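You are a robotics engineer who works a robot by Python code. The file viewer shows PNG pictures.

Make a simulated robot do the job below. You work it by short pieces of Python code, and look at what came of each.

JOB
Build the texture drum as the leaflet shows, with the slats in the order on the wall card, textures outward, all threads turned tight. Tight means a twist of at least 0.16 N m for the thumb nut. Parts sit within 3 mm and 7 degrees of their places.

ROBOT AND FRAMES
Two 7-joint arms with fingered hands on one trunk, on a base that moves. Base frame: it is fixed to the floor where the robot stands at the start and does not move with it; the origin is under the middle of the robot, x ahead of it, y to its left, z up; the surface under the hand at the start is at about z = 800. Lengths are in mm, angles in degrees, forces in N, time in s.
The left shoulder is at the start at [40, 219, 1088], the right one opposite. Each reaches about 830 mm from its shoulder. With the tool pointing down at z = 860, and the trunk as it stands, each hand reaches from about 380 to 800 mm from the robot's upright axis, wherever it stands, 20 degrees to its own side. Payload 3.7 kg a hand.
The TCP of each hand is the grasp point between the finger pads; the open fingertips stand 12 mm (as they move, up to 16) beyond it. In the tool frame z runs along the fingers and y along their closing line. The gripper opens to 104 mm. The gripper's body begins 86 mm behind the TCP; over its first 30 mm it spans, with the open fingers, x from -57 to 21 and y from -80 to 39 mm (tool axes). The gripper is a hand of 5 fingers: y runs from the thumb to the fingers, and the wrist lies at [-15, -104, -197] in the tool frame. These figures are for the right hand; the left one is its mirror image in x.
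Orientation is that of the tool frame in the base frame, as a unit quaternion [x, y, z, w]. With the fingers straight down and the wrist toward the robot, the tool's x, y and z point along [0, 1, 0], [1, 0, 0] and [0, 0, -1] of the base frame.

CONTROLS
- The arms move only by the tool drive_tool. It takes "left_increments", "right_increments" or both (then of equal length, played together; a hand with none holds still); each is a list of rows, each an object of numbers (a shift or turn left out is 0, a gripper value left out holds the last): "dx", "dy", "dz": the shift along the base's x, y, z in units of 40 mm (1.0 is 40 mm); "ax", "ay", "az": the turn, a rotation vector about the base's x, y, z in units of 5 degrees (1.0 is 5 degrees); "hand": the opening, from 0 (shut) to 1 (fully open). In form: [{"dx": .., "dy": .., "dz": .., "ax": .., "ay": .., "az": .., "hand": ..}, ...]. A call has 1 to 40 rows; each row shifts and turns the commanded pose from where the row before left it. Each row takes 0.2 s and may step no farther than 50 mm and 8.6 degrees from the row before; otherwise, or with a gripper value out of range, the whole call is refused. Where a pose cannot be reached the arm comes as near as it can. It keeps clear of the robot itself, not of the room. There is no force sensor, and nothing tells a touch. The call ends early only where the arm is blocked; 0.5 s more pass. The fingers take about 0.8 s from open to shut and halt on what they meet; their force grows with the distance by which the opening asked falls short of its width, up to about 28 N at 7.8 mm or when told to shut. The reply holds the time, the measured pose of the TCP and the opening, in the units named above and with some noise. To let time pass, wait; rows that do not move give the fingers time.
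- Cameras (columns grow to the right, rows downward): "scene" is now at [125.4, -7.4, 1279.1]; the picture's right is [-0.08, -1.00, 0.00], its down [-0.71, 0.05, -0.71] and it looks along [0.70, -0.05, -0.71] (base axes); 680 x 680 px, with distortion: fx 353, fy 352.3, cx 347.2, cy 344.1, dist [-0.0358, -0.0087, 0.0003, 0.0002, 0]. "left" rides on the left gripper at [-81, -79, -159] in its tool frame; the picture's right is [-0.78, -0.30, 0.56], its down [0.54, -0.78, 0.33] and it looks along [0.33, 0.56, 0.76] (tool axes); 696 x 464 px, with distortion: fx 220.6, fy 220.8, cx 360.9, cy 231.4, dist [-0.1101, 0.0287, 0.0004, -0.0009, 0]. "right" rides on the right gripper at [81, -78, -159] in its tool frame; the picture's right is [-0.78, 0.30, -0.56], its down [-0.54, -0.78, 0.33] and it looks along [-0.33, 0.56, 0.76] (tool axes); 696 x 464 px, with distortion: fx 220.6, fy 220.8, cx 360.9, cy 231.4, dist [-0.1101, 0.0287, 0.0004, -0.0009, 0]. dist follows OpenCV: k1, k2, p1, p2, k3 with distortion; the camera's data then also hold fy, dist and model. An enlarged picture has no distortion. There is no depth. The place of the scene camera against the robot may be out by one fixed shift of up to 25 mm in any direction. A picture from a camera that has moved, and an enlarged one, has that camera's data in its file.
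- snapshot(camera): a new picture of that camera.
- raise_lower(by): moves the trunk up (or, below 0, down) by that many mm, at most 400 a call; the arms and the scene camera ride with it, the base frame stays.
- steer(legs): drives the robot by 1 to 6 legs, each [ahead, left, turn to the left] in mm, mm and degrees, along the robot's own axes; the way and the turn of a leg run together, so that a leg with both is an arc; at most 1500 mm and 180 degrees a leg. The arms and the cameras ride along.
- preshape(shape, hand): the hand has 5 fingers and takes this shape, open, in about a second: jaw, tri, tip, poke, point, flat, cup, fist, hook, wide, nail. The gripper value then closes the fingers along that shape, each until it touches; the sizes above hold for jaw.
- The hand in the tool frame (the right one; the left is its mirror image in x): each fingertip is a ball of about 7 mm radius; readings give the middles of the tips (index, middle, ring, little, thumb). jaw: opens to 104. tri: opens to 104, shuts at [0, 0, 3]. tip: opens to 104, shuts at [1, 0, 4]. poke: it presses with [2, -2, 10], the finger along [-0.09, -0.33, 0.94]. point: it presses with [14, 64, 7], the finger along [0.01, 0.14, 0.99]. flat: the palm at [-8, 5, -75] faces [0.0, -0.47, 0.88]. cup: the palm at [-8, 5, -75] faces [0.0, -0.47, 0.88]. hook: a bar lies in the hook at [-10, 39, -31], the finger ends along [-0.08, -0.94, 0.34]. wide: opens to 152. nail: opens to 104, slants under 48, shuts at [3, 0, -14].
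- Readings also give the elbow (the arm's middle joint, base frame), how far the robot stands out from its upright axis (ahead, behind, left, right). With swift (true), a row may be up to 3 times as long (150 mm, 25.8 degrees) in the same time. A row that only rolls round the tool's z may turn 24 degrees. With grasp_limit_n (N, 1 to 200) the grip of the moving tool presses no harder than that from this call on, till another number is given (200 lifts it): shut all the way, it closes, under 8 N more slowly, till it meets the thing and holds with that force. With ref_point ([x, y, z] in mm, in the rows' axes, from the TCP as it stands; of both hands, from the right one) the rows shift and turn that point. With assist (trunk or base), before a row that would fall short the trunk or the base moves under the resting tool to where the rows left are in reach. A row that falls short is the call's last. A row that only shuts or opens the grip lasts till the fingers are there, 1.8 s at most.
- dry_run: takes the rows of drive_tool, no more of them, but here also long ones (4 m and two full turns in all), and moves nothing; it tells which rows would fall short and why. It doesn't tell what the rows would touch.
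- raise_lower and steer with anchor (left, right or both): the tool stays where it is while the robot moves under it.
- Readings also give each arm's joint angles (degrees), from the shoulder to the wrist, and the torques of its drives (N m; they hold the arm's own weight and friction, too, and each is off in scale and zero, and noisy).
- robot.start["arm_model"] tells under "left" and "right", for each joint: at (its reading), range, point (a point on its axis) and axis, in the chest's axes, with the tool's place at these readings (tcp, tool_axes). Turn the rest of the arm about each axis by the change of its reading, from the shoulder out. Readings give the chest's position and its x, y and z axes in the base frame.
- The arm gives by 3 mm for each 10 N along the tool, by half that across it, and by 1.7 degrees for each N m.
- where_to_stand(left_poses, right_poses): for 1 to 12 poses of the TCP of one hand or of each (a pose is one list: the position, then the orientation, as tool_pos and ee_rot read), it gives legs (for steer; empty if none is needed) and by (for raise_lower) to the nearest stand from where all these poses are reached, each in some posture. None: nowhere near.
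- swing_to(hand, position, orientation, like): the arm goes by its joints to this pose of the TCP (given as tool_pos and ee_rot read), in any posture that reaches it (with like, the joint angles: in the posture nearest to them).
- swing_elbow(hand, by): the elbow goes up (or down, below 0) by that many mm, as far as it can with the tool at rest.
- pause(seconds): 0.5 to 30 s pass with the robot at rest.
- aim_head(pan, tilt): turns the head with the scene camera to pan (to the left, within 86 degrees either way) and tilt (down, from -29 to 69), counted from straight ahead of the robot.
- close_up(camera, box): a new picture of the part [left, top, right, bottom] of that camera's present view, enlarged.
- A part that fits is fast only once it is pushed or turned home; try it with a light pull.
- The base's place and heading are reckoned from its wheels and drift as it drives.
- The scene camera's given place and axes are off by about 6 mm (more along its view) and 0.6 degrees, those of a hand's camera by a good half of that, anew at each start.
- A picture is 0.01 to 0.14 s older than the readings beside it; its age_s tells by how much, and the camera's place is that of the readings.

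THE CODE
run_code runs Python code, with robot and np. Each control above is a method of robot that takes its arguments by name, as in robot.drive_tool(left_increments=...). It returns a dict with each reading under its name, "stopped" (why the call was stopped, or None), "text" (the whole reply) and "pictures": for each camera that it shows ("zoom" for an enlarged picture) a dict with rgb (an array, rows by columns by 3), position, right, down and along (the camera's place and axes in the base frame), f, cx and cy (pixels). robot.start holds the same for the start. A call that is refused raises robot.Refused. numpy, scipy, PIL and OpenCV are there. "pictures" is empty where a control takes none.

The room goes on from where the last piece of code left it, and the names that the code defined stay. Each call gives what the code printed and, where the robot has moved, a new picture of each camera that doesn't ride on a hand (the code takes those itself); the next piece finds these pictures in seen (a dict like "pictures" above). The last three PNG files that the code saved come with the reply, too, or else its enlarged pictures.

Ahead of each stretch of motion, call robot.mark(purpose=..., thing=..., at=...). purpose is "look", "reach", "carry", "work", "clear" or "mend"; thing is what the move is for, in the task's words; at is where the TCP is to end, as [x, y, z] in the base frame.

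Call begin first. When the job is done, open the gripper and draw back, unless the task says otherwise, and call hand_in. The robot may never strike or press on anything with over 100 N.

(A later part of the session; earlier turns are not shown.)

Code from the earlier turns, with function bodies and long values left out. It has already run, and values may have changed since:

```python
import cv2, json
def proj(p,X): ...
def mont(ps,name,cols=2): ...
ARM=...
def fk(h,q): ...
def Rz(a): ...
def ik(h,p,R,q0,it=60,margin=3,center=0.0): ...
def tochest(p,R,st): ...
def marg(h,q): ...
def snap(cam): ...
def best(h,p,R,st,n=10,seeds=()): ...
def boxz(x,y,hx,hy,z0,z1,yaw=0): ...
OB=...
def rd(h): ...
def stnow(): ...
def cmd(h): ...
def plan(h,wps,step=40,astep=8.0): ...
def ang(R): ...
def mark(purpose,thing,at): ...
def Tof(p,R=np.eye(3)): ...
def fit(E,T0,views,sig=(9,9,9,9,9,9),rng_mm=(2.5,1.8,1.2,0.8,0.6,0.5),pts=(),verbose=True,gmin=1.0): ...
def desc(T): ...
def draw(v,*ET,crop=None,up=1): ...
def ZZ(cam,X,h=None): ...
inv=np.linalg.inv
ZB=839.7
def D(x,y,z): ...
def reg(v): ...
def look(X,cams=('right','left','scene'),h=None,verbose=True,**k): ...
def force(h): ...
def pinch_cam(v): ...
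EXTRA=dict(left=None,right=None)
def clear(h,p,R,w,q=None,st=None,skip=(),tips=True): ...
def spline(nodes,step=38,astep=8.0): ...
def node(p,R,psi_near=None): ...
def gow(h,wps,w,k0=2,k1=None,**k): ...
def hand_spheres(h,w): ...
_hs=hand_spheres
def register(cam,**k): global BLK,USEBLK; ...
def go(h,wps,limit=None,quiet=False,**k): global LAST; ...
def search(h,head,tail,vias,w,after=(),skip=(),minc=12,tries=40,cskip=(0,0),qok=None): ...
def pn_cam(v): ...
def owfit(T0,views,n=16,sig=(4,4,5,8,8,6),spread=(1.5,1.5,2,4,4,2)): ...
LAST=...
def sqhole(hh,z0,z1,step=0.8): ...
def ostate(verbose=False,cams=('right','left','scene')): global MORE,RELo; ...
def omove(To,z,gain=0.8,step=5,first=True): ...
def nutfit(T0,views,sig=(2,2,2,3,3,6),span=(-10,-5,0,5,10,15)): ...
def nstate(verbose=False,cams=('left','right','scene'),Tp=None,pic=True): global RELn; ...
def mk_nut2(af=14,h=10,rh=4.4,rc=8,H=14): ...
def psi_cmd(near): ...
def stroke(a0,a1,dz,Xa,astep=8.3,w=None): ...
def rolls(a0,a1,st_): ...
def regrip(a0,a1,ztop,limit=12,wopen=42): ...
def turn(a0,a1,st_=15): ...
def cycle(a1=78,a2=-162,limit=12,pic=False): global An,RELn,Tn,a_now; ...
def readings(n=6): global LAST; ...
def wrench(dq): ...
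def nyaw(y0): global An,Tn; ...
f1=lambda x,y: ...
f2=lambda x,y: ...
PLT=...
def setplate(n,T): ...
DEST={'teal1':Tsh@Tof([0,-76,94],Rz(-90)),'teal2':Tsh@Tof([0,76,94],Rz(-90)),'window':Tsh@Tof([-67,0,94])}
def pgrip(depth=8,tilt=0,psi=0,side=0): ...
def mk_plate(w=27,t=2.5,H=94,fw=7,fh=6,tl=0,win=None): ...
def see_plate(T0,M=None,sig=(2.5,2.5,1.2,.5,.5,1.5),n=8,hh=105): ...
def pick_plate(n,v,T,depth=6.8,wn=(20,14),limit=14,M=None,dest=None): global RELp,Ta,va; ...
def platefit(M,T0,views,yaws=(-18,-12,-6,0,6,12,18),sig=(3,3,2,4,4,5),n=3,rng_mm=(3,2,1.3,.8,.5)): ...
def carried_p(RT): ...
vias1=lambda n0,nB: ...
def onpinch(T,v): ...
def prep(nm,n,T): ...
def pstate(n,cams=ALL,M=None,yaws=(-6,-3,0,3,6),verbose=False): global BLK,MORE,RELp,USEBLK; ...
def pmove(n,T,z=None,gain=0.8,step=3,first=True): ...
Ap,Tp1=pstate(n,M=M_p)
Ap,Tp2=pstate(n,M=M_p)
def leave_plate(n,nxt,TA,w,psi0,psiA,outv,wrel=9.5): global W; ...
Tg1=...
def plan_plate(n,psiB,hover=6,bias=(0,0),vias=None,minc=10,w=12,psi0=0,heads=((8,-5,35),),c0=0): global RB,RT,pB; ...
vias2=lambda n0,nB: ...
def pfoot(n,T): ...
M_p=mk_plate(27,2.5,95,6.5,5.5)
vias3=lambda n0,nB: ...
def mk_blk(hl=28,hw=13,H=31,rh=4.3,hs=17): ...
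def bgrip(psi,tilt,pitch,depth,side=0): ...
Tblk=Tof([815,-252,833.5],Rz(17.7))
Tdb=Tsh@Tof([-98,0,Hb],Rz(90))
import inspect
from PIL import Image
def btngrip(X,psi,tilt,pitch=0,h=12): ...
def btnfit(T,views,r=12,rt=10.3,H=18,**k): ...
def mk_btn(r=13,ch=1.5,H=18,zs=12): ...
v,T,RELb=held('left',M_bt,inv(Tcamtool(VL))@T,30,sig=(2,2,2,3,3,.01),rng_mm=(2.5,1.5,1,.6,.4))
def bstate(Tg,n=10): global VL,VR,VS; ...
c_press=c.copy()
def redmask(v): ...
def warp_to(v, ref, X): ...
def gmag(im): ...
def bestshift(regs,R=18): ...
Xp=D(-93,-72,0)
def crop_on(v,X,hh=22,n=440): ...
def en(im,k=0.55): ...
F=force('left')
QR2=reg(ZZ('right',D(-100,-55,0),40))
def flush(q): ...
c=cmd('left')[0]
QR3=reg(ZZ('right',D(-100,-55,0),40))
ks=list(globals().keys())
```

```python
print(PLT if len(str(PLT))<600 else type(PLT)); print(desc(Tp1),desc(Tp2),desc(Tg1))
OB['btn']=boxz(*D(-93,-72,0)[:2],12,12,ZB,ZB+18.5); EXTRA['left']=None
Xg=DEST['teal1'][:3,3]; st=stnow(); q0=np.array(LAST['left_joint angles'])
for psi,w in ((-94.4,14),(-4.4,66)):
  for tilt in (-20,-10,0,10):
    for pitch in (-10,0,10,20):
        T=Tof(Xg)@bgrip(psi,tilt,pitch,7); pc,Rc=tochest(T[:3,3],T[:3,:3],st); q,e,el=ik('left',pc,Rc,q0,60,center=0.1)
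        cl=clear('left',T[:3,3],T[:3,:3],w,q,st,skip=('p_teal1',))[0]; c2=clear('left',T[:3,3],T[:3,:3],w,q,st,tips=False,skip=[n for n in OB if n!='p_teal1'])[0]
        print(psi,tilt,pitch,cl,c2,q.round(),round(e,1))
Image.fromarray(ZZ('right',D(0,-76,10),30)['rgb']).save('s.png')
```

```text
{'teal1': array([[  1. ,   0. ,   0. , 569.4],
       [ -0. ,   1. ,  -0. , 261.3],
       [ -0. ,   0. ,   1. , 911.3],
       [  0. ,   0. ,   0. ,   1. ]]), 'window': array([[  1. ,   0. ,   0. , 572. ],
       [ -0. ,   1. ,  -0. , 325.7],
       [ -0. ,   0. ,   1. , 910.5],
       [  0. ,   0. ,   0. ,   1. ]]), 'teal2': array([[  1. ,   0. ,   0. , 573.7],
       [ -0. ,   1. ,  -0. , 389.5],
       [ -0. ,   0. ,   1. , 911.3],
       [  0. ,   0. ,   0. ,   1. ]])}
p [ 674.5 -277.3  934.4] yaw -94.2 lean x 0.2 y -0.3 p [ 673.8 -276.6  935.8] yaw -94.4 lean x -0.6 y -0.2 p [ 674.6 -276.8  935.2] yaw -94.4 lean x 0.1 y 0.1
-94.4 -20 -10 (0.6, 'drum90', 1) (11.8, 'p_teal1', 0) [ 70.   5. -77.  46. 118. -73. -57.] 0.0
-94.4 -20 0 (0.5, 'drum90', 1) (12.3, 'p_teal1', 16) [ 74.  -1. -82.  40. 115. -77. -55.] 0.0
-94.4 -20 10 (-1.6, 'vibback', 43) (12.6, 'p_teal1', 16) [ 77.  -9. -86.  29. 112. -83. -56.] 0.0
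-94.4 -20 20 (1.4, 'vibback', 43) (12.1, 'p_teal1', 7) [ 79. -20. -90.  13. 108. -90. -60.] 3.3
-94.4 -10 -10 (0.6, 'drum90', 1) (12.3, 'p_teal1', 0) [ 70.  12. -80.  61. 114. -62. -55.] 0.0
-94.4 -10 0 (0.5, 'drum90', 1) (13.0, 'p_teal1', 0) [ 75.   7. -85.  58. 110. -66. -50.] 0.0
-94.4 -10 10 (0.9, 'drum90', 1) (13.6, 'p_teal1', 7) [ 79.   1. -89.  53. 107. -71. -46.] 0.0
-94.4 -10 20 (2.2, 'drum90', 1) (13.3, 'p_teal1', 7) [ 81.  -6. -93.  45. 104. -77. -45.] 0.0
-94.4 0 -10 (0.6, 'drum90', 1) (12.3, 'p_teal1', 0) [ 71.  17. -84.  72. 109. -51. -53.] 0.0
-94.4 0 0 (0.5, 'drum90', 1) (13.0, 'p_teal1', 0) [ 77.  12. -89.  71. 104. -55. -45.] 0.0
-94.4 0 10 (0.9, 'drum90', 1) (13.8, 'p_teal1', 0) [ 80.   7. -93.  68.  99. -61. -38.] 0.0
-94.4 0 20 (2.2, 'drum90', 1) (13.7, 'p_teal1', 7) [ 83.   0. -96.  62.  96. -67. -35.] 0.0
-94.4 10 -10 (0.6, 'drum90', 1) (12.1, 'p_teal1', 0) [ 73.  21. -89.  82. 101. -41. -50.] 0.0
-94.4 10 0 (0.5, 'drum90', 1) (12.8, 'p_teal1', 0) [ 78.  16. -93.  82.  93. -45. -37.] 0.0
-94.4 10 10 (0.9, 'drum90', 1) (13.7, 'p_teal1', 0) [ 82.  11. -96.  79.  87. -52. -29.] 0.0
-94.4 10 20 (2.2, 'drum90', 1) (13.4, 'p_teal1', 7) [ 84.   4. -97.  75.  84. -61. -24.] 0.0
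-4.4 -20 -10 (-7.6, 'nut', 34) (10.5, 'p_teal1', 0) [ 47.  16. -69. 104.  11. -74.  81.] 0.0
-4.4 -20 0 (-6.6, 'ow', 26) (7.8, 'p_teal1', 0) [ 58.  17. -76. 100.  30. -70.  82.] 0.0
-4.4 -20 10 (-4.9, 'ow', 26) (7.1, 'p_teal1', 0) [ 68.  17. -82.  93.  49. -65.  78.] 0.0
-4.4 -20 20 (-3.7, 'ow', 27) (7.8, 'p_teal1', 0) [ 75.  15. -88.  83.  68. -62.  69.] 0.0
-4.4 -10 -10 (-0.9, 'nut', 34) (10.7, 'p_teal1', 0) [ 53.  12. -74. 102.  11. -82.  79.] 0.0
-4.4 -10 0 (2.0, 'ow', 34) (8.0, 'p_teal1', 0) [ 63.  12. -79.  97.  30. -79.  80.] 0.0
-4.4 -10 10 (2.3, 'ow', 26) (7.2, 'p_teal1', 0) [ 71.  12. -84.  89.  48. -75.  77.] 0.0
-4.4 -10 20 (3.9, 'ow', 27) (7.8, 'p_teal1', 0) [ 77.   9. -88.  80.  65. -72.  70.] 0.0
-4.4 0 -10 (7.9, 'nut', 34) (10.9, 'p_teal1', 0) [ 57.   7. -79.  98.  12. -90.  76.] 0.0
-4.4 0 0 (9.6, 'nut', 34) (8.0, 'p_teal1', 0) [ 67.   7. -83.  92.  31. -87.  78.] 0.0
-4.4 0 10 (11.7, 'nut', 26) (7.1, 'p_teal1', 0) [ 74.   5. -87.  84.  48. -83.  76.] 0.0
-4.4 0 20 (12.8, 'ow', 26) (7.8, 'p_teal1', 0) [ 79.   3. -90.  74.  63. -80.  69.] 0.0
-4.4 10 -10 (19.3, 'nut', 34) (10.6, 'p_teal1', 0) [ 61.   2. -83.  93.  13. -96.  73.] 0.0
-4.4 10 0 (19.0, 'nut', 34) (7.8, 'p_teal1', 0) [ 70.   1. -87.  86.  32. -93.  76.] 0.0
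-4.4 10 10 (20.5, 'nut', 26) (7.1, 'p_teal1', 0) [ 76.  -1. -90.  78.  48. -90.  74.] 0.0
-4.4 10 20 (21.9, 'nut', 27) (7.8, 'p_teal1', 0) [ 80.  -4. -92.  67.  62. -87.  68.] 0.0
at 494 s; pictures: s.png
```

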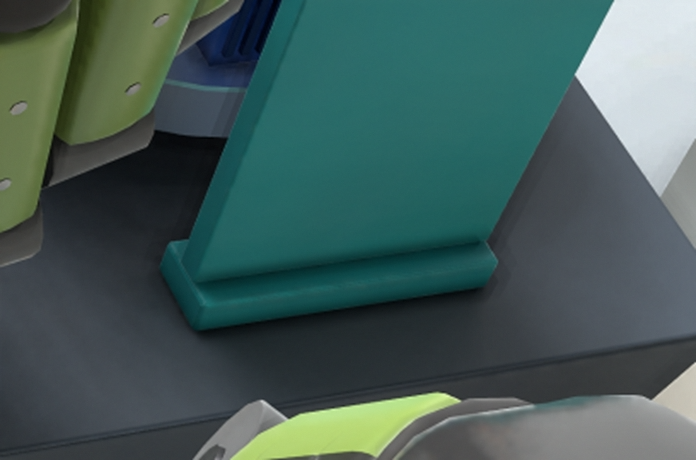

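```python
print(LAST['trunk travel left (down, up)'])
G=bgrip(0,-19,15.5,13.5)
TP=Tblk@G; TQ=Tdb@G; print(TP[:3,3],ang(TP[:3,:3]),TQ[:3,3],ang(TQ[:3,:3]))
st0=stnow()
for yb in (-204,-260,-320,-380,-440):
  for dz in (0,-60):
    st=(st0[0],yb,0,st0[3]+dz); row=[]
    for T in (TP,TQ):
        o=best('left',T[:3,3],T[:3,:3],st,n=16,seeds=[np.array([66,-2,-87,36,61,-46,68.]),np.array([70,0,-90,90,30,-95,130.])])
        neg=[x for x in o if x[1][5]<0]; pos=[x for x in o if x[1][5]>0]
        row.append([(round(x[0][0]),x[0][1].round().astype(int).tolist()) if x else None for x in (neg,pos)])
    print(yb,dz,'pick',row[0],'\n        put',row[1])
Image.fromarray(v['rgb'][::4,::4]).save('s.png')
```

```text
[-474.0, -3.0]
[ 815.6 -250.6  823.5] [ 12.5 -19.7  14.6] [ 581.8 -192.2  861.7] [ 80.4 -19.7  14.6]
-204 0 pick [(19, [64, -4, -77, 34, 53, -49, 64]), (19, [70, -4, -97, 34, -110, 44, -112])] 
        put [(5, [5, -18, -35, 105, -43, -109, 108]), None]
-204 -60 pick [(24, [68, 1, -77, 46, 54, -58, 70]), (25, [73, 2, -90, 47, -116, 53, -107])] 
        put [(11, [99, 2, -121, 110, 75, -84, -161]), (26, [95, 4, -117, 110, -108, 89, 18])]
-260 0 pick [(30, [67, 7, -87, 45, 62, -47, 67]), (30, [67, 7, -89, 45, -117, 47, -112])] 
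        put [(12, [91, 10, -127, 112, 62, -82, -160]), (9, [65, 21, -98, 112, -137, 106, 2])]
-260 -60 pick [(34, [78, 11, -99, 55, 72, -49, 74]), (34, [78, 11, -100, 55, -108, 48, -106])] 
        put [(9, [97, 14, -120, 118, 69, -87, -163]), (26, [96, 14, -120, 118, -112, 88, 17])]
-320 0 pick [(39, [67, 16, -88, 52, 65, -46, 64]), (39, [68, 16, -92, 52, -113, 44, -115])] 
        put [(11, [-1, -12, -20, 119, -38, -104, 92]), (20, [75, 30, -111, 119, -133, 95, 6])]
-320 -60 pick [(43, [69, 20, -81, 61, 61, -55, 66]), (43, [72, 20, -86, 61, -115, 53, -113])] 
        put [(3, [4, -18, -18, 125, -45, -112, 82]), (19, [88, 30, -113, 125, -122, 95, 9])]
-380 0 pick [(46, [62, 23, -77, 55, 62, -49, 55]), (47, [68, 24, -92, 55, -108, 43, -121])] 
        put [(12, [-2, -8, -11, 123, -32, -103, 86]), (21, [75, 42, -111, 123, -138, 91, 0])]
-380 -60 pick [(51, [73, 28, -90, 63, 71, -50, 62]), (51, [75, 28, -94, 63, -107, 48, -117])] 
        put [(4, [4, -14, -9, 129, -39, -111, 75]), (15, [85, 44, -110, 129, -128, 95, 0])]
-440 0 pick [(52, [62, 29, -76, 54, 68, -47, 47]), (40, [64, 29, -82, 54, -108, 45, -132])] 
        put [(17, [41, 54, -72, 125, 29, -98, 155]), (19, [70, 55, -105, 125, -143, 88, -10])]
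-440 -60 pick [(56, [69, 33, -80, 63, 71, -52, 52]), (47, [78, 34, -98, 63, -98, 44, -125])] 
        put [(9, [46, 56, -66, 131, 37, -106, 153]), (13, [76, 58, -100, 131, -134, 94, -13])]
at 494 s; pictures: s.png
```

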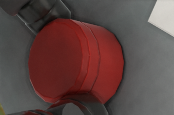

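```python
def fkw(h,q,st):
    p,R,pts,ax=fk(h,q); Rs=Rz(st[2]); return Rs@(p+[2,2,0])+[st[0],st[1],st[3]],Rs@R
print(fkw('left',np.array(LAST['left_joint angles']),stnow())[0],rd('left')[0])
def swingsim(h,qa,qb,w,st,n=24,show=False):
    worst=(999,); tr=[]
    for t in np.linspace(0,1,n):
        q=qa+(qb-qa)*t; p,R=fkw(h,q,st); c=clear(h,p,R,w,q,st)[0]; tr.append(p)
        if c[0]<worst[0]: worst=c+(round(t,2),)
        if show: print(p.round(),R[:,2].round(2),c)
    tr=np.array(tr); return worst,round(np.linalg.norm(np.diff(tr,axis=0),axis=1).sum()),tr.min(0).round(),tr.max(0).round()
def flip(q): 
    q=np.array(q,float); return np.r_[q[:4],(q[4]+360)%360-180,-q[5],(q[6]+360)%360-180]
st=stnow(); q0=np.array(LAST['left_joint angles']); c,Rc=cmd('left')
TG=Tof(Xg)@bgrip(-4.4,10,12,7)
for za in (100,140):
  for zb in (60,100):
    pc,R_=tochest(c+[-10,0,za],Rc,st); qa,e,_=ik('left',pc,R_,q0,60)
    pc,R_=tochest(TG[:3,3]+[0,0,zb],TG[:3,:3],st); qb,e2,_=ik('left',pc,R_,flip([80,-1,-92,78,48,-90,74]),60)
    print(za,zb,qa.round(),qb.round(),round(e,1),round(e2,1),swingsim('left',qa,qb,66,st))
swingsim('left',qa,qb,66,st,n=12,show=True)
Image.fromarray(v['rgb'][::4,::4]).save('s.png')
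```

```text
[ 584.2 -266.7  859.4] [ 585.3 -269.6  856.6]
100 60 [  87.   23. -102.  107.   82.  -40.  -11.] [  83.   -1.  -87.   79. -124.   94. -109.] 0.0 0.0 ((30.9, 'p_window', 1, np.float64(0.0)), 747, array([ 506., -448.,  959.]), array([ 675., -269., 1171.]))
100 100 [  87.   23. -102.  107.   82.  -40.  -11.] [  86.   -2.  -84.   79. -122.   97. -110.] 0.0 0.0 ((30.9, 'p_window', 1, np.float64(0.0)), 759, array([ 503., -448.,  959.]), array([ 676., -269., 1193.]))
140 60 [  91.   23. -100.  109.   87.  -43.  -12.] [  83.   -1.  -87.   79. -124.   94. -109.] 0.0 0.0 ((35.6, 'p_teal1', 0, np.float64(0.96)), 767, array([ 508., -449.,  985.]), array([ 675., -269., 1202.]))
140 100 [  91.   23. -100.  109.   87.  -43.  -12.] [  86.   -2.  -84.   79. -122.   97. -110.] 0.0 0.0 ((52.2, 'vibback', 0, np.float64(1.0)), 778, array([ 503., -448.,  999.]), array([ 676., -269., 1225.]))
[ 574. -269.  999.] [ 0.1 -0.  -1. ] (61.8, 'p_window', 1)
[ 638. -321. 1043.] [ 0.5 -0.3 -0.8] (86.6, 'nut', 1)
[ 667. -369. 1107.] [ 0.8 -0.5 -0.4] (116.4, 'vib', 1)
[ 660. -407. 1171.] [ 0.7 -0.7 -0. ] (121.0, 'nut', 49)
[ 622. -434. 1214.] [ 0.5 -0.8  0.3] (140.3, 'nut', 49)
[ 571. -447. 1224.] [ 0.1 -0.9  0.5] (154.3, 'vib', 49)
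[ 525. -447. 1200.] [-0.3 -0.9  0.4] (173.2, 'vib', 49)
[ 504. -434. 1150.] [-0.6 -0.8  0.1] (192.6, 'wall', 49)
[ 514. -409. 1092.] [-0.8 -0.6 -0.3] (161.6, 'p_teal1', 43)
[ 555. -373. 1044.] [-0.7 -0.4 -0.7] (118.1, 'p_teal1', 34)
[ 615. -328. 1022.] [-0.5 -0.1 -0.9] (80.1, 'p_teal1', 0)
[ 676. -277. 1031.] [-0.2  0.2 -1. ] (52.2, 'vibback', 0)
at 494 s; pictures: s.png
```

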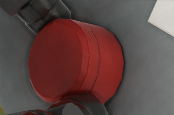

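```python
import time
t0=time.time(); cands=[]
for dpsi in (-12,-6,0,6):
  for tilt in range(-10,-61,-5):
    for pitch in (0,5,10,15,20,25):
        G=bgrip(dpsi,tilt,pitch,max(9,6+29*np.sin(np.radians(pitch)))); TP=Tblk@G; TQ=Tdb@G
        a=clear('left',TP[:3,3],TP[:3,:3],68,skip=('w3',))[0]; b=clear('left',TQ[:3,3],TQ[:3,:3],66,skip=('pin0','pin1'))[0]
        if min(a[0],b[0])>3: cands.append((dpsi,tilt,pitch,a,b))
print(len(cands),time.time()-t0)
for c_ in cands: print(c_)
Image.fromarray(v['rgb'][::4,::4]).save('s.png')
```

```text
5 1.5237364768981934
(-12, -20, 10, (6.9, 'drum15', 46), (8.6, 'base', 0))
(-12, -25, 10, (4.1, 'drum15', 46), (8.8, 'base', 0))
(-12, -35, 10, (3.9, 'drum30', 46), (9.3, 'base', 0))
(-12, -40, 15, (3.2, 'table', 0), (4.6, 'base', 0))
(-12, -45, 15, (3.7, 'table', 0), (5.1, 'base', 0))
at 494 s; pictures: s.png
```

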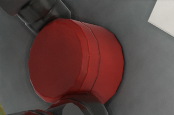

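```python
cands=[]
for dpsi in (-18,-12,-6,0,6):
  for tilt in range(0,-56,-5):
    for pitch in (6,9,12,15):
        dep=5.5+35*np.sin(np.radians(pitch))
        G=bgrip(dpsi,tilt,pitch,dep); TP=Tblk@G; TQ=Tdb@G
        a=clear('left',TP[:3,3],TP[:3,:3],68,skip=('w3','table'))[0]; b=clear('left',TQ[:3,3],TQ[:3,:3],66,skip=('pin0','pin1','base'))[0]
        a2=clear('left',TP[:3,3],TP[:3,:3],68,tips=False,skip=[n for n in OB if n not in('table',)])[0]
        if min(a[0],b[0])>3: cands.append((dpsi,tilt,pitch,a,b,a2))
for c_ in cands: print(c_)
print(_hs('left',68)[40:].round())
Image.fromarray(v['rgb'][::4,::4]).save('s.png')
```

```text
(-18, -15, 6, (4.8, 'vibback', 49), (11.6, 'p_window', 0), (24.9, 'table', 0))
(-18, -15, 9, (5.9, 'vibback', 49), (10.0, 'f_window', 0), (20.9, 'table', 0))
(-18, -15, 12, (6.9, 'vibback', 49), (7.8, 'f_window', 0), (16.9, 'table', 0))
(-18, -15, 15, (4.8, 'wall', 8), (6.3, 'f_window', 0), (12.9, 'table', 0))
(-18, -20, 6, (3.9, 'drum15', 46), (11.4, 'p_window', 0), (24.7, 'table', 0))
(-18, -20, 9, (8.8, 'wall', 5), (9.7, 'f_window', 0), (20.8, 'table', 0))
(-18, -20, 12, (7.0, 'wall', 5), (7.3, 'f_window', 0), (16.8, 'table', 0))
(-18, -20, 15, (5.1, 'wall', 8), (5.6, 'f_window', 0), (12.9, 'table', 0))
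(-18, -25, 9, (8.9, 'wall', 5), (9.5, 'f_window', 0), (20.5, 'table', 0))
(-18, -25, 12, (7.1, 'wall', 5), (6.9, 'f_window', 0), (16.7, 'table', 0))
(-18, -25, 15, (5.3, 'wall', 8), (5.0, 'f_window', 0), (12.8, 'table', 0))
(-18, -30, 9, (9.0, 'wall', 5), (9.3, 'f_window', 0), (20.2, 'table', 0))
(-18, -30, 12, (7.2, 'wall', 5), (6.6, 'f_window', 0), (16.5, 'table', 0))
(-18, -30, 15, (5.5, 'wall', 8), (4.4, 'f_window', 0), (12.7, 'table', 0))
(-18, -35, 6, (4.6, 'drum30', 46), (10.6, 'p_window', 0), (23.5, 'table', 0))
(-18, -35, 9, (9.1, 'wall', 5), (9.2, 'f_window', 0), (19.9, 'table', 0))
(-18, -35, 12, (7.3, 'wall', 5), (6.3, 'f_window', 0), (16.2, 'table', 0))
(-18, -35, 15, (5.7, 'wall', 5), (3.9, 'f_window', 0), (12.6, 'table', 0))
(-18, -40, 9, (8.4, 'p_teal2', 47), (9.0, 'p_window', 0), (16.6, 'table', 32))
(-18, -40, 12, (7.4, 'wall', 5), (6.1, 'f_window', 0), (13.5, 'table', 32))
(-18, -40, 15, (5.8, 'wall', 5), (3.5, 'f_window', 0), (10.4, 'table', 32))
(-18, -45, 9, (7.1, 'p_teal2', 47), (8.7, 'p_window', 0), (11.0, 'table', 32))
(-18, -45, 12, (7.5, 'wall', 5), (6.0, 'f_window', 0), (8.1, 'table', 32))
(-18, -45, 15, (5.9, 'wall', 5), (3.2, 'f_window', 0), (5.0, 'table', 32))
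(-18, -50, 9, (6.5, 'teal1', 35), (8.4, 'p_window', 0), (5.5, 'table', 32))
(-18, -50, 12, (7.6, 'wall', 5), (5.9, 'f_window', 0), (2.7, 'table', 32))
(-18, -50, 15, (5.9, 'wall', 5), (3.1, 'f_window', 0), (-0.3, 'table', 32))
(-18, -55, 9, (3.4, 'teal1', 43), (8.1, 'p_window', 0), (0.0, 'table', 32))
(-12, -15, 12, (3.1, 'vibback', 49), (11.4, 'f_window', 0), (16.9, 'table', 0))
(-12, -15, 15, (4.7, 'vibback', 49), (10.1, 'f_window', 0), (12.9, 'table', 0))
(-12, -20, 9, (4.4, 'drum15', 46), (13.0, 'f_window', 0), (20.8, 'table', 0))
(-12, -20, 12, (8.4, 'wall', 5), (10.9, 'f_window', 0), (16.8, 'table', 0))
(-12, -20, 15, (6.7, 'wall', 5), (9.4, 'f_window', 0), (12.9, 'table', 0))
(-12, -25, 12, (8.4, 'drum15', 46), (10.5, 'f_window', 0), (16.7, 'table', 0))
(-12, -25, 15, (7.1, 'wall', 5), (8.8, 'f_window', 0), (12.8, 'table', 0))
(-12, -30, 12, (7.4, 'drum30', 46), (10.1, 'f_window', 0), (16.5, 'table', 0))
(-12, -30, 15, (7.4, 'wall', 5), (8.2, 'f_window', 0), (12.7, 'table', 0))
(-12, -35, 12, (8.9, 'drum30', 46), (9.8, 'f_window', 0), (16.2, 'table', 0))
(-12, -35, 15, (7.7, 'wall', 5), (7.6, 'f_window', 0), (12.6, 'table', 0))
(-12, -40, 12, (4.9, 'p_teal2', 47), (9.5, 'f_window', 0), (13.5, 'table', 32))
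(-12, -40, 15, (8.0, 'wall', 5), (7.2, 'f_window', 0), (10.4, 'table', 32))
(-12, -45, 15, (6.5, 'teal1', 35), (6.8, 'f_window', 0), (5.0, 'table', 32))
(-6, -20, 12, (5.2, 'drum15', 46), (14.6, 'f_window', 0), (16.8, 'table', 0))
(-6, -20, 15, (8.5, 'wall', 5), (13.2, 'f_window', 0), (12.9, 'table', 0))
(-6, -25, 15, (8.0, 'drum15', 46), (12.5, 'f_window', 0), (12.8, 'table', 0))
(-6, -30, 15, (5.5, 'drum30', 46), (11.9, 'f_window', 0), (12.7, 'table', 0))
(-6, -35, 15, (5.9, 'drum30', 46), (11.4, 'f_window', 0), (12.6, 'table', 0))
(0, -20, 15, (6.0, 'drum15', 46), (16.7, 'btn', 1), (12.9, 'table', 0))
[[  18.   16.  -92.   16.]
 [  18.  -14. -110.   16.]
 [  18.  -45. -128.   16.]
 [  42.   16.  -92.   16.]
 [  38.  -14. -110.   16.]
 [  34.  -45. -128.   16.]
 [  15.  -62. -140.   42.]
 [  15.  -83. -168.   42.]
 [  15. -104. -197.   42.]
 [ -81.  -78. -159.   25.]
 [ -45.  -85. -170.   20.]]
at 494 s; pictures: s.png
```

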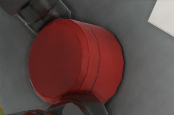

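```python
def manifold(h,p,R,st,q0,n=40,step=4):
    pc,Rc=tochest(p,R,st); rng0=ARM[h]['rng'].copy(); ARM[h]['rng']=rng0+np.array([-40,40]); out=[]
    try:
        q,e,el=ik(h,pc,Rc,q0,80,margin=0)
        if e>1: return []
        for sg in (1,-1):
            qq=q.copy(); prev=None
            for k in range(n):
                P_,R_,pts,axs=fk(h,qq); J=np.vstack([np.cross(axs,P_-pts).T/300,axs.T]); nv=np.linalg.svd(J)[2][-1]
                nv=nv*sg*np.sign(nv[2]) if prev is None else nv*np.sign(nv@prev); prev=nv
                qq,e,el=ik(h,pc,Rc,qq+step*nv,6,margin=0)
                if e>1: break
                out.append(qq.copy())
    finally: ARM[h]['rng']=rng0
    return out
for gr in ((0,-19,15),(-6,-25,15),(-6,-35,15),(-12,-30,12),(-12,-37,13)):
    G=bgrip(*gr,5.5+35*np.sin(np.radians(gr[2]))); TP=Tblk@G; TQ=Tdb@G; print(gr)
    for yb in (-204,-280,-360):
      for dz in (0,-80,-160):
        st=(st0[0],yb,0,st0[3]+dz); row=[]
        for T,qs in ((TP,[66,5,-87,45,61,-46,68]),(TQ,[60,10,-85,110,30,-95,165])):
            m=manifold('left',T[:3,3],T[:3,:3],st,np.array(qs,float),n=30,step=6)
            b=max(m,key=lambda q:marg('left',q)) if m else None
            row.append((round(marg('left',b)),b.round().astype(int).tolist()) if m else None)
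        print('  ',yb,dz,row)
Image.fromarray(v['rgb'][::4,::4]).save('s.png')
```

```text
(0, -19, 15)
   -204 0 [(20, [68, -3, -92, 35, 65, -45, 69]), (5, [5, -18, -35, 104, -43, -109, 109])]
   -204 -80 [(26, [76, 3, -90, 50, 64, -55, 75]), (-3, [9, -25, -34, 111, -51, -118, 97])]
   -204 -160 [(29, [85, 6, -92, 56, 71, -61, 77]), (-3, [150, -26, -144, 114, 131, -39, 175])]
   -280 0 [(34, [68, 11, -91, 48, 64, -45, 69]), (9, [1, -13, -26, 114, -41, -106, 98])]
   -280 -80 [(39, [75, 16, -90, 60, 66, -54, 73]), (-1, [6, -24, -24, 121, -52, -114, 83])]
   -280 -160 [(41, [85, 18, -92, 66, 72, -60, 74]), (-9, [150, -17, -151, 124, 116, -33, 181])]
   -360 0 [(44, [68, 21, -91, 54, 68, -43, 62]), (12, [-2, -9, -14, 121, -35, -103, 88])]
   -360 -80 [(49, [75, 26, -89, 65, 69, -52, 66]), (3, [6, -20, -10, 129, -47, -112, 71])]
   -360 -160 [(52, [85, 29, -91, 71, 75, -58, 67]), (-1, [80, 42, -83, 132, 63, -116, 173])]
(-6, -25, 15)
   -204 0 [(23, [66, 0, -88, 36, 71, -39, 57]), (11, [2, -12, -39, 109, -40, -103, 109])]
   -204 -80 [(30, [75, 7, -92, 52, 72, -46, 67]), (2, [6, -20, -38, 116, -48, -113, 96])]
   -204 -160 [(33, [83, 10, -90, 59, 75, -54, 69]), (-8, [15, -28, -36, 120, -56, -123, 84])]
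   -280 0 [(36, [66, 13, -88, 48, 73, -39, 54]), (15, [-3, -7, -29, 119, -37, -100, 99])]
   -280 -80 [(41, [75, 18, -91, 60, 75, -45, 63]), (5, [3, -16, -27, 127, -45, -110, 85])]
   -280 -160 [(44, [82, 21, -89, 66, 77, -53, 65]), (-4, [12, -27, -25, 130, -56, -119, 70])]
   -360 0 [(46, [67, 23, -91, 52, 82, -36, 46]), (19, [-6, -3, -16, 125, -28, -96, 90])]
   -360 -80 [(52, [75, 29, -90, 64, 80, -44, 53]), (7, [2, -13, -13, 134, -37, -108, 74])]
   -360 -160 [(54, [82, 31, -88, 70, 82, -53, 56]), (2, [77, 45, -83, 138, 54, -113, 170])]
(-6, -35, 15)
   -204 0 [(28, [64, 5, -89, 40, 81, -30, 52]), (17, [1, -4, -46, 112, -40, -98, 121])]
   -204 -80 [(35, [72, 12, -89, 56, 75, -37, 65]), (9, [3, -13, -44, 120, -47, -106, 107])]
   -204 -160 [(38, [81, 15, -91, 64, 78, -43, 70]), (-1, [10, -22, -43, 125, -54, -116, 93])]
   -280 0 [(40, [64, 17, -89, 48, 86, -29, 45]), (23, [-5, 2, -35, 121, -36, -92, 113])]
   -280 -80 [(46, [71, 23, -88, 62, 80, -37, 58]), (13, [-2, -9, -32, 131, -42, -102, 97])]
   -280 -160 [(49, [81, 26, -90, 69, 83, -42, 63]), (1, [7, -19, -31, 136, -50, -114, 81])]
   -360 0 [(48, [66, 25, -94, 50, 104, -28, 30]), (16, [16, 38, -56, 128, -6, -99, 145])]
   -360 -80 [(55, [72, 32, -91, 64, 92, -35, 45]), (6, [3, 15, -28, 138, -19, -108, 108])]
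   -360 -160 [(58, [78, 35, -85, 71, 88, -45, 51]), (0, [8, -16, -15, 144, -40, -112, 69])]
(-12, -30, 12)
   -204 0 [(27, [66, 4, -90, 39, 79, -32, 48]), (15, [2, -6, -44, 111, -39, -100, 111])]
   -204 -80 [(33, [74, 10, -91, 54, 75, -40, 60]), (6, [5, -15, -42, 119, -46, -109, 98])]
   -204 -160 [(36, [81, 13, -88, 62, 76, -47, 64]), (-4, [10, -27, -39, 123, -57, -116, 82])]
   -280 0 [(38, [66, 15, -90, 48, 83, -32, 43]), (20, [-4, -1, -33, 121, -35, -95, 102])]
   -280 -80 [(44, [73, 21, -90, 61, 79, -39, 54]), (10, [0, -11, -31, 130, -42, -105, 87])]
   -280 -160 [(47, [83, 24, -92, 68, 83, -45, 58]), (-1, [9, -24, -28, 134, -53, -114, 70])]
   -360 0 [(48, [65, 25, -89, 51, 93, -32, 31]), (17, [1, 23, -34, 127, -15, -98, 115])]
   -360 -80 [(54, [73, 31, -89, 64, 87, -39, 42]), (7, [1, 3, -21, 137, -26, -108, 87])]
   -360 -160 [(57, [80, 34, -87, 70, 87, -47, 47]), (2, [79, 46, -88, 142, 46, -111, 168])]
(-12, -37, 13)
   -204 0 [(28, [64, 5, -90, 37, 95, -27, 35]), (21, [0, -1, -47, 113, -40, -94, 119])]
   -204 -80 [(35, [72, 12, -92, 54, 85, -33, 54]), (12, [2, -10, -44, 122, -45, -103, 104])]
   -204 -160 [(39, [80, 16, -90, 62, 84, -40, 60]), (2, [8, -21, -43, 128, -53, -112, 89])]
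   -280 0 [(39, [64, 16, -91, 45, 102, -28, 28]), (21, [-2, 10, -41, 123, -31, -92, 117])]
   -280 -80 [(46, [72, 23, -91, 60, 91, -33, 45]), (12, [0, 0, -36, 132, -36, -102, 100])]
   -280 -160 [(49, [79, 26, -89, 68, 89, -40, 52]), (5, [5, -18, -31, 138, -47, -109, 78])]
   -360 0 [(44, [52, 22, -58, 46, 84, -42, 17]), (15, [29, 46, -73, 129, -3, -95, 155])]
   -360 -80 [(55, [71, 32, -88, 61, 101, -35, 31]), (5, [56, 49, -89, 139, 15, -104, 166])]
   -360 -160 [(58, [79, 35, -88, 68, 98, -41, 40]), (-1, [78, 49, -93, 145, 36, -108, 172])]
at 494 s; pictures: s.png
```

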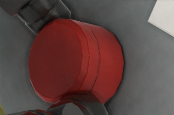

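```python
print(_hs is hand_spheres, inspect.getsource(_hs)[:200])
sh_=LAST['right_shape']; LAST['right_shape']='tip'
cands=[]
try:
  for dpsi in (-18,-12,-6,0,6,12):
    for tilt in range(10,51,5):
      for pitch in (3,6,9,12,15):
        for off in (0,4):
          dep=5.5+35*np.sin(np.radians(pitch))
          G=Tof([0,off,0])@bgrip(dpsi,-tilt,pitch,dep); TP=Tblk@G; TQ=Tdb@G
          a=clear('right',TP[:3,3],TP[:3,:3],68,skip=('w3','table'))[0]; b=clear('right',TQ[:3,3],TQ[:3,:3],66,skip=('pin0','pin1','base'))[0]
          cands.append((min(a[0],b[0]),dpsi,-tilt,pitch,off,a,b))
finally: LAST['right_shape']=sh_
cands.sort(key=lambda c:-c[0])
for c_ in cands[:25]: print(c_)
print([c_ for c_ in cands if c_[1]==0][:4])
Image.fromarray(v['rgb'][::4,::4]).save('s.png')
```

```text
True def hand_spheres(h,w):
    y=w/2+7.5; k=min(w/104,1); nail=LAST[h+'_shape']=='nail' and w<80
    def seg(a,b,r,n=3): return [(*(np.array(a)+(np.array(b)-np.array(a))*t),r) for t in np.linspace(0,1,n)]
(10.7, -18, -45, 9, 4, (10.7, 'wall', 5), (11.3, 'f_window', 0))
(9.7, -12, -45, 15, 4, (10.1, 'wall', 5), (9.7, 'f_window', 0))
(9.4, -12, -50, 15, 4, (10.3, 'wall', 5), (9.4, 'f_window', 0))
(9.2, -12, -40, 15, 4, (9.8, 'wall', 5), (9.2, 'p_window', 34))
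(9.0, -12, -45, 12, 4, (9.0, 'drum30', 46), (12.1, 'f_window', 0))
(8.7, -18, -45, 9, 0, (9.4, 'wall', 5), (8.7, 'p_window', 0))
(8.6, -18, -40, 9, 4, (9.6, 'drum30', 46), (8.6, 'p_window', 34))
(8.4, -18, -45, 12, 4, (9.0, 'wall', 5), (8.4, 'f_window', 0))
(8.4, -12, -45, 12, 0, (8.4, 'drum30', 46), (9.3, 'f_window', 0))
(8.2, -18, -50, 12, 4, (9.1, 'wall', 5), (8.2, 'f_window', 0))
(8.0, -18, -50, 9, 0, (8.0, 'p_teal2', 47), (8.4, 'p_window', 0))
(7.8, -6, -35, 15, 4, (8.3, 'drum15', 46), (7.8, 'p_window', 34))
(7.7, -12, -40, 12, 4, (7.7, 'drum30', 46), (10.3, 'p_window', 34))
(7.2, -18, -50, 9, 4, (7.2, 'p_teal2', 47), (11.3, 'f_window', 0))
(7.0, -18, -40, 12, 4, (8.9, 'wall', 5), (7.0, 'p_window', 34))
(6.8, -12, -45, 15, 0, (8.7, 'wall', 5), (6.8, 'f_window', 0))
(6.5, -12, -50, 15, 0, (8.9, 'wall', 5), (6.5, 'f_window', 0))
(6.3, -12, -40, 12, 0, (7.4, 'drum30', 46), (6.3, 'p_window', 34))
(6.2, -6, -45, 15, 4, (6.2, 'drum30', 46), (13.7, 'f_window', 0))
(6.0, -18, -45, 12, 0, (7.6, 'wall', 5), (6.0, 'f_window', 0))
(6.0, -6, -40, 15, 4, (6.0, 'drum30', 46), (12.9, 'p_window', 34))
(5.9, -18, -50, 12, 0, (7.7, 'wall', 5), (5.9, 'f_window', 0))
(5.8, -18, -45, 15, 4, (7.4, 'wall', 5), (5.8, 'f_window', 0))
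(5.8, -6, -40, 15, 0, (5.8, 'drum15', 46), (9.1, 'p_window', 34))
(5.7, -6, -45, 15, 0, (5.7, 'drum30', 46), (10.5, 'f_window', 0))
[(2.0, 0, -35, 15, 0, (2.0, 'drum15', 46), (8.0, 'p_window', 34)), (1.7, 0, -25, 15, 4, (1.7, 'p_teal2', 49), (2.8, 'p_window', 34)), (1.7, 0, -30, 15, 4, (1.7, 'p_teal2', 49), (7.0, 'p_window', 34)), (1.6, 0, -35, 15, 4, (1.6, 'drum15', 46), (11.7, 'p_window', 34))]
at 494 s; pictures: s.png
```

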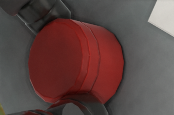

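```python
st=stnow(); sh_=LAST['right_shape']; LAST['right_shape']='tip'
try:
  for gr,off in (((-18,-45,9),4),((-12,-45,12),4),((-15,-42,11),4),((-12,-40,15),4),((-6,-35,15),4),((-15,-45,11),4)):
    G=Tof([0,off,0])@bgrip(*gr,5.5+35*np.sin(np.radians(gr[2]))); TP=Tblk@G; TQ=Tdb@G; print(gr)
    for T,w,sk in ((TP,68,('w3','table')),(TQ,66,('pin0','pin1','base'))):
        o=best('right',T[:3,3],T[:3,:3],st,n=14,seeds=[np.array(LAST['right_joint angles'])])
        for grp in ([x for x in o if x[1][5]<0],[x for x in o if x[1][5]>0]):
            if grp: print('   ',round(grp[0][0]),grp[0][1].round(),clear('right',T[:3,3],T[:3,:3],w,grp[0][1],st,sk)[:3])
finally: LAST['right_shape']=sh_
Image.fromarray(v['rgb'][::4,::4]).save('s.png')
```

```text
(-18, -45, 9)
    29 [ 39.  17. -86. 115. -10. -86.  11.] [(11.3, 'f_window', 0), (12.0, 'p_window', 0), (21.9, 'btn', 1)]
    13 [-10. -10. -39. 115. 150.  63. 133.] [(11.3, 'f_window', 0), (12.0, 'p_window', 0), (21.9, 'btn', 1)]
(-12, -45, 12)
    28 [  65.   14. -112.  116.    5.  -84.   35.] [(12.1, 'f_window', 0), (14.7, 'p_window', 0), (20.0, 'btn', 1)]
    3 [  91.   -5. -138.  116. -161.   77. -111.] [(12.1, 'f_window', 0), (14.7, 'p_window', 0), (20.0, 'btn', 1)]
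(-15, -42, 11)
    29 [ 43.  18. -88. 115.  -3. -85.  12.] [(11.2, 'p_window', 34), (11.3, 'f_window', 0), (21.0, 'btn', 1)]
    3 [  87.    1. -132.  115. -161.   77. -117.] [(11.2, 'p_window', 34), (11.3, 'f_window', 0), (21.0, 'btn', 1)]
(-12, -40, 15)
    30 [ 25.  13. -69. 114.  -8. -85. -10.] [(9.2, 'p_window', 34), (10.2, 'f_window', 0), (20.9, 'btn', 1)]
    7 [  86.    3. -129.  114. -157.   75. -123.] [(9.2, 'p_window', 34), (10.2, 'f_window', 0), (20.9, 'btn', 1)]
(-6, -35, 15)
    29 [  72.   16. -112.  115.   20.  -73.   32.] [(7.8, 'p_window', 34), (14.7, 'f_window', 0), (18.2, 'btn', 1)]
    7 [  85.    9. -126.  115. -157.   67. -132.] [(7.8, 'p_window', 34), (14.7, 'f_window', 0), (18.2, 'btn', 1)]
(-15, -45, 11)
    29 [ 40.  18. -87. 115.  -8. -85.  10.] [(11.1, 'f_window', 0), (13.1, 'p_window', 0), (21.1, 'btn', 1)]
    13 [-10. -10. -38. 115. 151.  64. 130.] [(11.1, 'f_window', 0), (13.1, 'p_window', 0), (21.1, 'btn', 1)]
at 494 s; pictures: s.png
```

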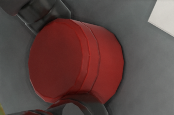

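```python
def blkpath(G,dy=0,dz=0):
    TP=Tblk@G; TQ=Tdb@G; s=np.array([0,dy,dz]); c,Rc=cmd('left')
    nP=node(TP[:3,3],TP[:3,:3],10); nQ=node(TQ[:3,3],TQ[:3,:3],75); n0=node(c,Rc,-95); nG=node(TG[:3,3],TG[:3,:3],-4)
    S=np.r_[s,0,0,0]; U=np.array([0,0,1,0,0,0])
    a=spline([n0,n0+130*U,nG+S+70*U],step=90,astep=20)+spline([nG+S+70*U,nP+S+200*U,nP+S],step=90,astep=20)
    b=spline([nP+S,nP+S+220*U,nQ+S+170*U,nQ+S],step=45,astep=8)
    return a,b
def dry(h,wps):
    rows,_=plan(h,[dict(p=w['p'],R=w.get('R')) for w in wps],step=400,astep=80); return robot.dry_run(**{h+'_increments':rows})['text'].split('\n')[:-1]
for gr in ((-12,-37,13),(-6,-25,15),(-15,-35,11)):
    G=bgrip(*gr,5.5+35*np.sin(np.radians(gr[2])))
    for dy in (0,80,160,240):
        a,b=blkpath(G,dy); print(gr,dy,len(a),len(b),dry('left',a+b))
Image.fromarray(v['rgb'][::4,::4]).save('s.png')
```

```text
(-12, -37, 13) 0 11 15 ['left hand would fall short: row 23, 24, 25 (row 23: joint 6, 7 at its end (1 is at the shoulder); short by 15.0 mm and 3.0 degrees; another posture of the arm reaches the last pose; with assist the robot looks for a place from which the rows are in reach)']
(-12, -37, 13) 80 11 15 ['every row is in reach']
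(-12, -37, 13) 160 11 15 ['every row is in reach']
(-12, -37, 13) 240 11 15 ['every row is in reach']
(-6, -25, 15) 0 10 15 ['left hand would fall short: row 22, 23, 24 (row 22: joint 6, 7 at its end (1 is at the shoulder); short by 17.0 mm and 4.0 degrees; another posture of the arm reaches the last pose; with assist the robot looks for a place from which the rows are in reach)']
(-6, -25, 15) 80 10 15 ['left hand would fall short: row 23 (row 23: joint 6, 7 at its end (1 is at the shoulder); short by 10.0 mm and 1.0 degrees; another posture of the arm reaches the last pose; with assist the robot looks for a place from which the rows are in reach)']
(-6, -25, 15) 160 10 15 ['every row is in reach']
(-6, -25, 15) 240 10 15 ['every row is in reach']
(-15, -35, 11) 0 10 15 ['left hand would fall short: row 22, 23 (row 22: joint 6, 7 at its end (1 is at the shoulder); short by 10.0 mm and 2.0 degrees; another posture of the arm reaches the last pose; with assist the robot looks for a place from which the rows are in reach)']
(-15, -35, 11) 80 10 15 ['every row is in reach']
(-15, -35, 11) 160 10 15 ['every row is in reach']
(-15, -35, 11) 240 10 15 ['every row is in reach']
at 494 s; pictures: scene, s.png
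```

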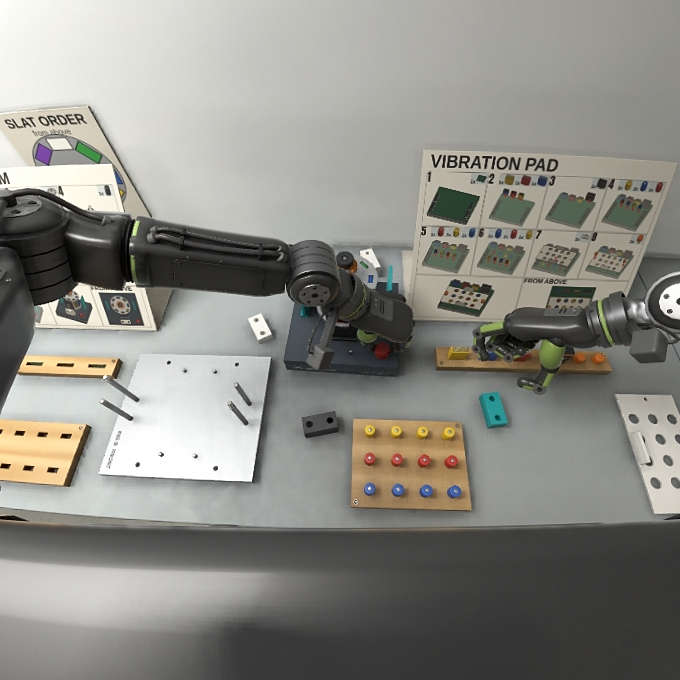

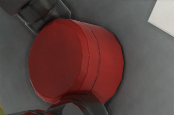

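```python
c,Rc=cmd('left'); n0=node(c,Rc,-95); TG=Tof(Xg)@bgrip(-4.4,8,4,9); nG=node(TG[:3,3],TG[:3,:3],-4); U=np.array([0,0,1.,0,0,0]); print(n0,nG)
print(clear('left',TG[:3,3],TG[:3,:3],64,skip=('p_teal1',)))
vias=[[np.array([x,y,z,ps,9,2])] for x in (590,610,630) for y in (-275,-290) for z in (985,1005,1025) for ps in (-70,-50,-30)]
W=search('left',[n0,n0+45*U,n0+[-6,-3,100,0,0,0]],[nG+60*U,nG+22*U],vias,66,after=[dict(p=TG[:3,3]),dict(p=TG[:3,3]+[0,0,30])],cskip=(3,1),minc=14,skip=('btn','pin2'))
for i,wp in enumerate(W): print(wp['p'].round(),ang(wp['R']).round(), clear('left',wp['p'],wp['R'],38 if i<3 else 66)[:2])
Image.fromarray(v['rgb'][::4,::4]).save('s.png')
```

```text
[ 584.3 -268.8  859.   -94.9    8.9   -0.4] [ 675.  -277.1  929.5   -4.4    8.     4. ]
[(17.4, 'nut', 34), (19.7, 'ow', 34), (23.9, 'drum90', 18), (23.9, 'drum105', 18)]
path 14 rows via [[630, -275, 985, -50, 9, 2]] clear (30.4, 'p_window', 1, 0) tried 1 q [ 85.   1. -99.  86.  51. -84.  83.]
[ 584. -269.  897.] [-95.   9.  -0.] [(18.8, 'p_window', 9), (25.6, 'p_teal1', 26)]
[ 581. -271.  935.] [-95.   9.  -0.] [(26.4, 'p_window', 1), (45.2, 'drum30', 1)]
[ 587. -272.  958.] [-88.   9.   0.] [(31.3, 'p_window', 1), (49.1, 'drum30', 1)]
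[ 596. -273.  967.] [-80.   9.   0.] [(30.4, 'p_window', 1), (47.6, 'drum30', 1)]
[ 605. -273.  972.] [-72.   9.   1.] [(34.0, 'p_window', 1), (49.5, 'drum30', 1)]
[ 614. -274.  977.] [-63.   9.   1.] [(37.5, 'p_window', 1), (46.3, 'p_teal1', 0)]
[ 623. -275.  980.] [-55.   9.   2.] [(41.2, 'p_window', 1), (45.2, 'p_teal1', 0)]
[ 632. -275.  983.] [-47.   9.   2.] [(45.0, 'p_window', 1), (45.1, 'p_teal1', 0)]
[ 640. -275.  985.] [-39.   9.   2.] [(44.6, 'p_teal1', 0), (49.0, 'p_window', 1)]
[ 648. -276.  987.] [-31.   9.   3.] [(43.9, 'p_teal1', 0), (52.8, 'p_window', 1)]
[ 656. -276.  987.] [-23.   8.   3.] [(42.9, 'p_teal1', 0), (56.9, 'p_window', 1)]
[ 664. -277.  987.] [-15.   8.   3.] [(41.0, 'p_teal1', 0), (50.9, 'vibback', 2)]
[ 672. -277.  982.] [-7.  8.  4.] [(36.7, 'p_teal1', 0), (45.1, 'vibback', 2)]
[ 675. -277.  951.] [-4.  8.  4.] [(10.8, 'p_teal1', 0), (26.9, 'nut', 34)]
at 494 s; pictures: scene, s.png
```

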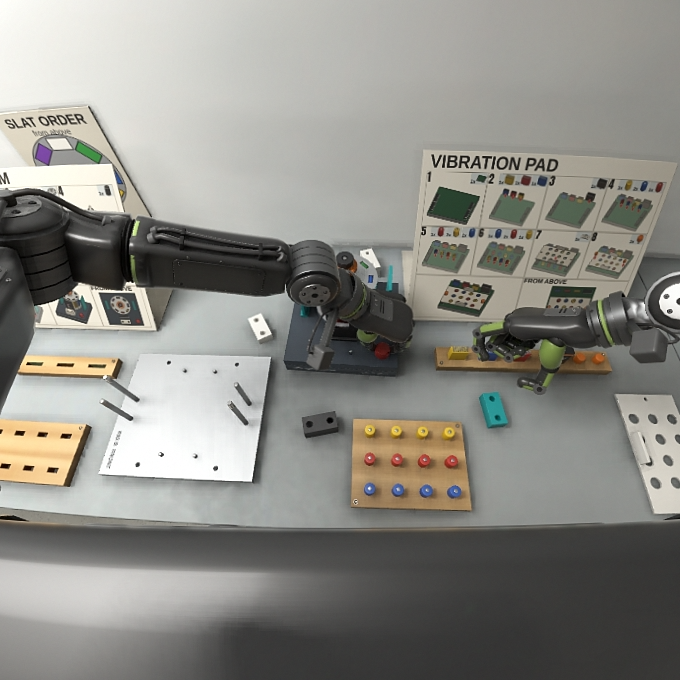

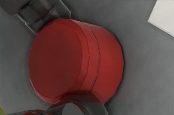

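```python
mark('clear','red button',c+[0,0,40])
go('left',[dict(p=c+[0,0,-1],w=38,n=1)],limit=200,quiet=True)
mark('reach','teal guard',TG[:3,3])
gow('left',W,66,k0=3,k1=9)
VL,VR,VS=look(Xg-[0,0,30],cams=('left','right','scene'))
VL=reg(ZZ('left',Xg-[0,0,20],90)); VR=reg(ZZ('right',Xg-[0,0,35],70)); VS=reg(ZZ('scene',Xg-[0,0,35],40))
Tg=fit(M_p,DEST['teal1'],[VL,VR,VS],sig=(2,2,2,2,2,2),rng_mm=(2,1.3,.8,.5)); prep('guard','teal1',Tg)
print('pinch',pinch_cam(VL),(inv(Tg)@np.r_[pinch_cam(VL),1])[:3], 'cmd',cmd('left')[0]+cmd('left')[1]@[0,0,3.8])
mont([draw(q,(M_p,Tg))[(110 if q is VS else 0):][:460] for q in (VL,VR,VS)]+[reg(ZZ('right',Xp,25))['rgb']],'s.png')
```

```text
left at [ 674.9 -277.3  948.9] psi,tilt,pitch [-3.5  8.1  4.2] off cmd [-0.1 -0.2 -2.6] [0.1 0.2 0.3] w 66.6 tips [-0.1, 40.2, 3.1] [-0.3, -41.4, 2.8] q [83.5, 1.6, -97.5, 86.5, 50.2, -85.3, 83.1] z 1236.0
reg left 6 shift at target [ 0.7 -0.8 -0. ] rot [-0. -0.  0.]
reg right 6 shift at target [-0.3 -0.5 -0.3] rot [-0.1  0.2  0. ]
reg scene 5 shift at target [-0.7 -0.1  0.3] rot [-0.1  0.3  0.1]
fit p [ 674.6 -276.9  935.4] yaw -94.2 lean x -0.0 y 0.1 sd [0.1 0.  0.  0.  0.1 0. ] [(257, 0.16), (259, 0.11), (204, 0.11)]
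guard top [ 0.3 -0.2  0.7] foot [ 0.5 -0.1  0.7] rot [ 0.  -0.1  0.2]
pinch [ 676.5 -275.4  943.9] [-1.6  1.8  8.5] cmd [ 674.8 -276.6  947.7]
at 498 s; pictures: scene, s.png
```

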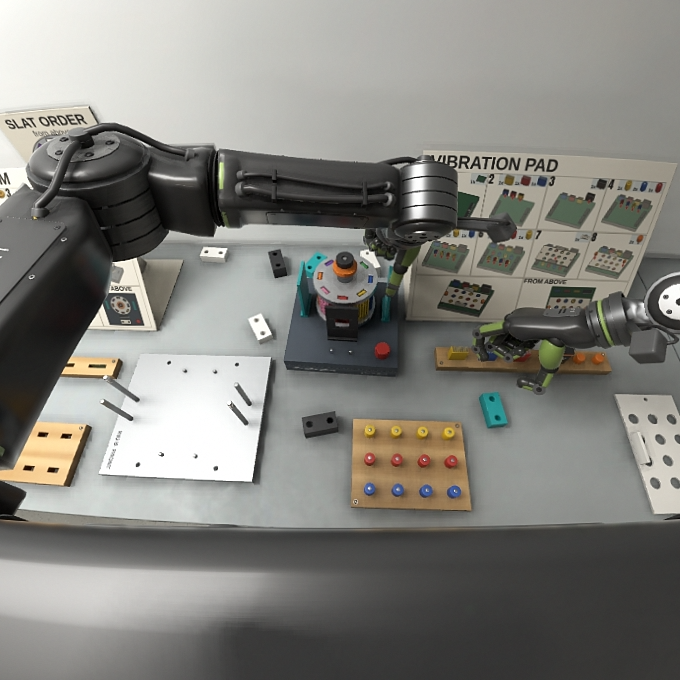

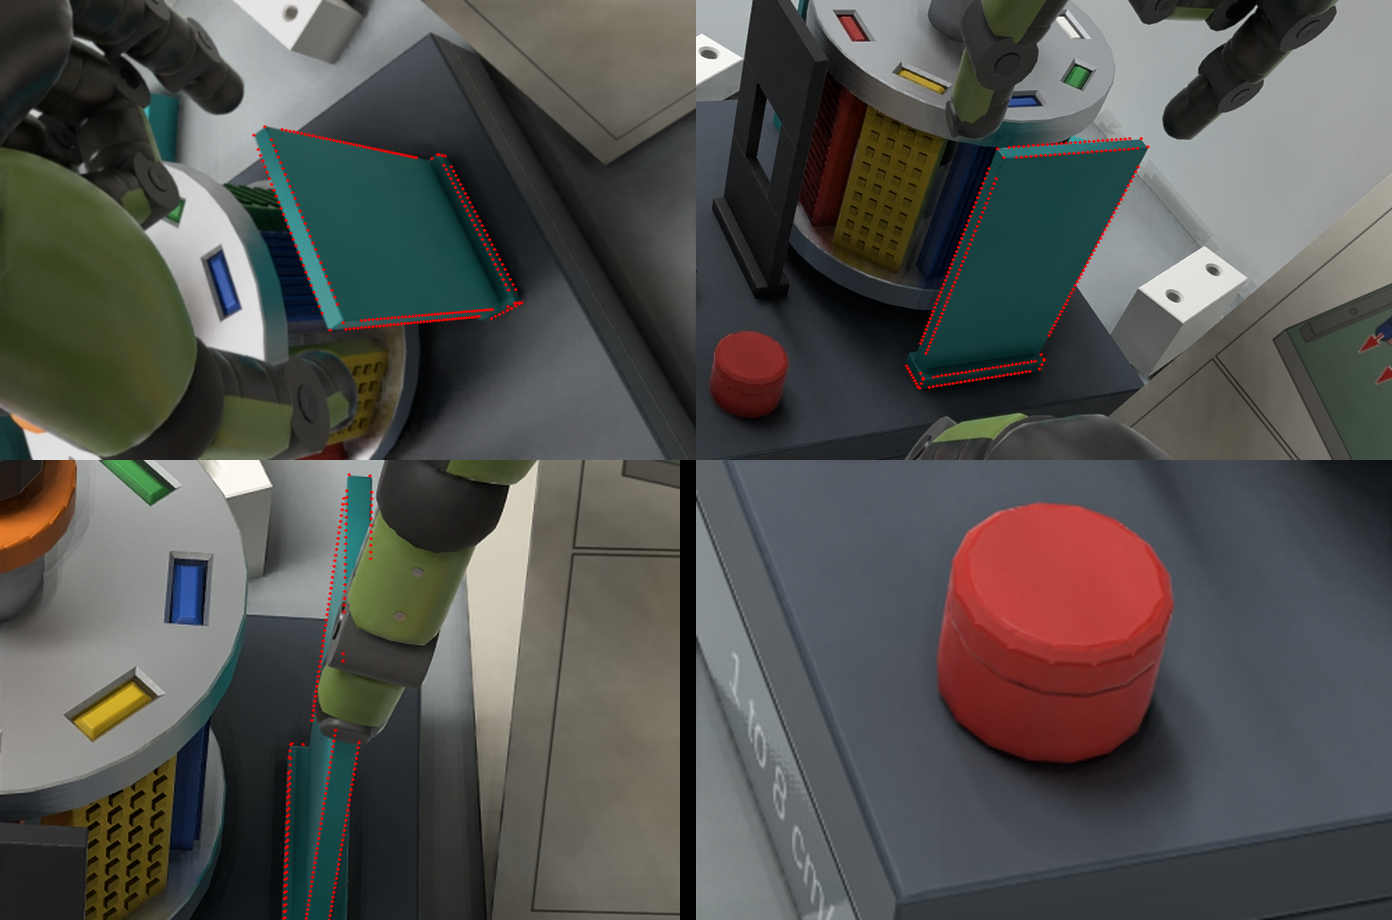

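```python
c=cmd('left')[0]
go('left',[dict(p=c+[-0.3,-1.4,-17.5],w=62,n=3)],limit=200,quiet=True)
register('left',verbose=False); VL=reg(ZZ('left',Xg-[0,0,15],80)); e=(inv(Tg)@np.r_[pinch_cam(VL),1])[:3]; print('pinch in guard',e)
VS=reg(ZZ('scene',Xg-[0,0,10],25)); VR=reg(ZZ('right',Xg-[0,0,10],40))
mont([VL,VR,VS['rgb'][110:570]],'s.png')
```

```text
pinch in guard [ 0.3  2.1 -9.1]
at 499 s; pictures: scene, s.png
```

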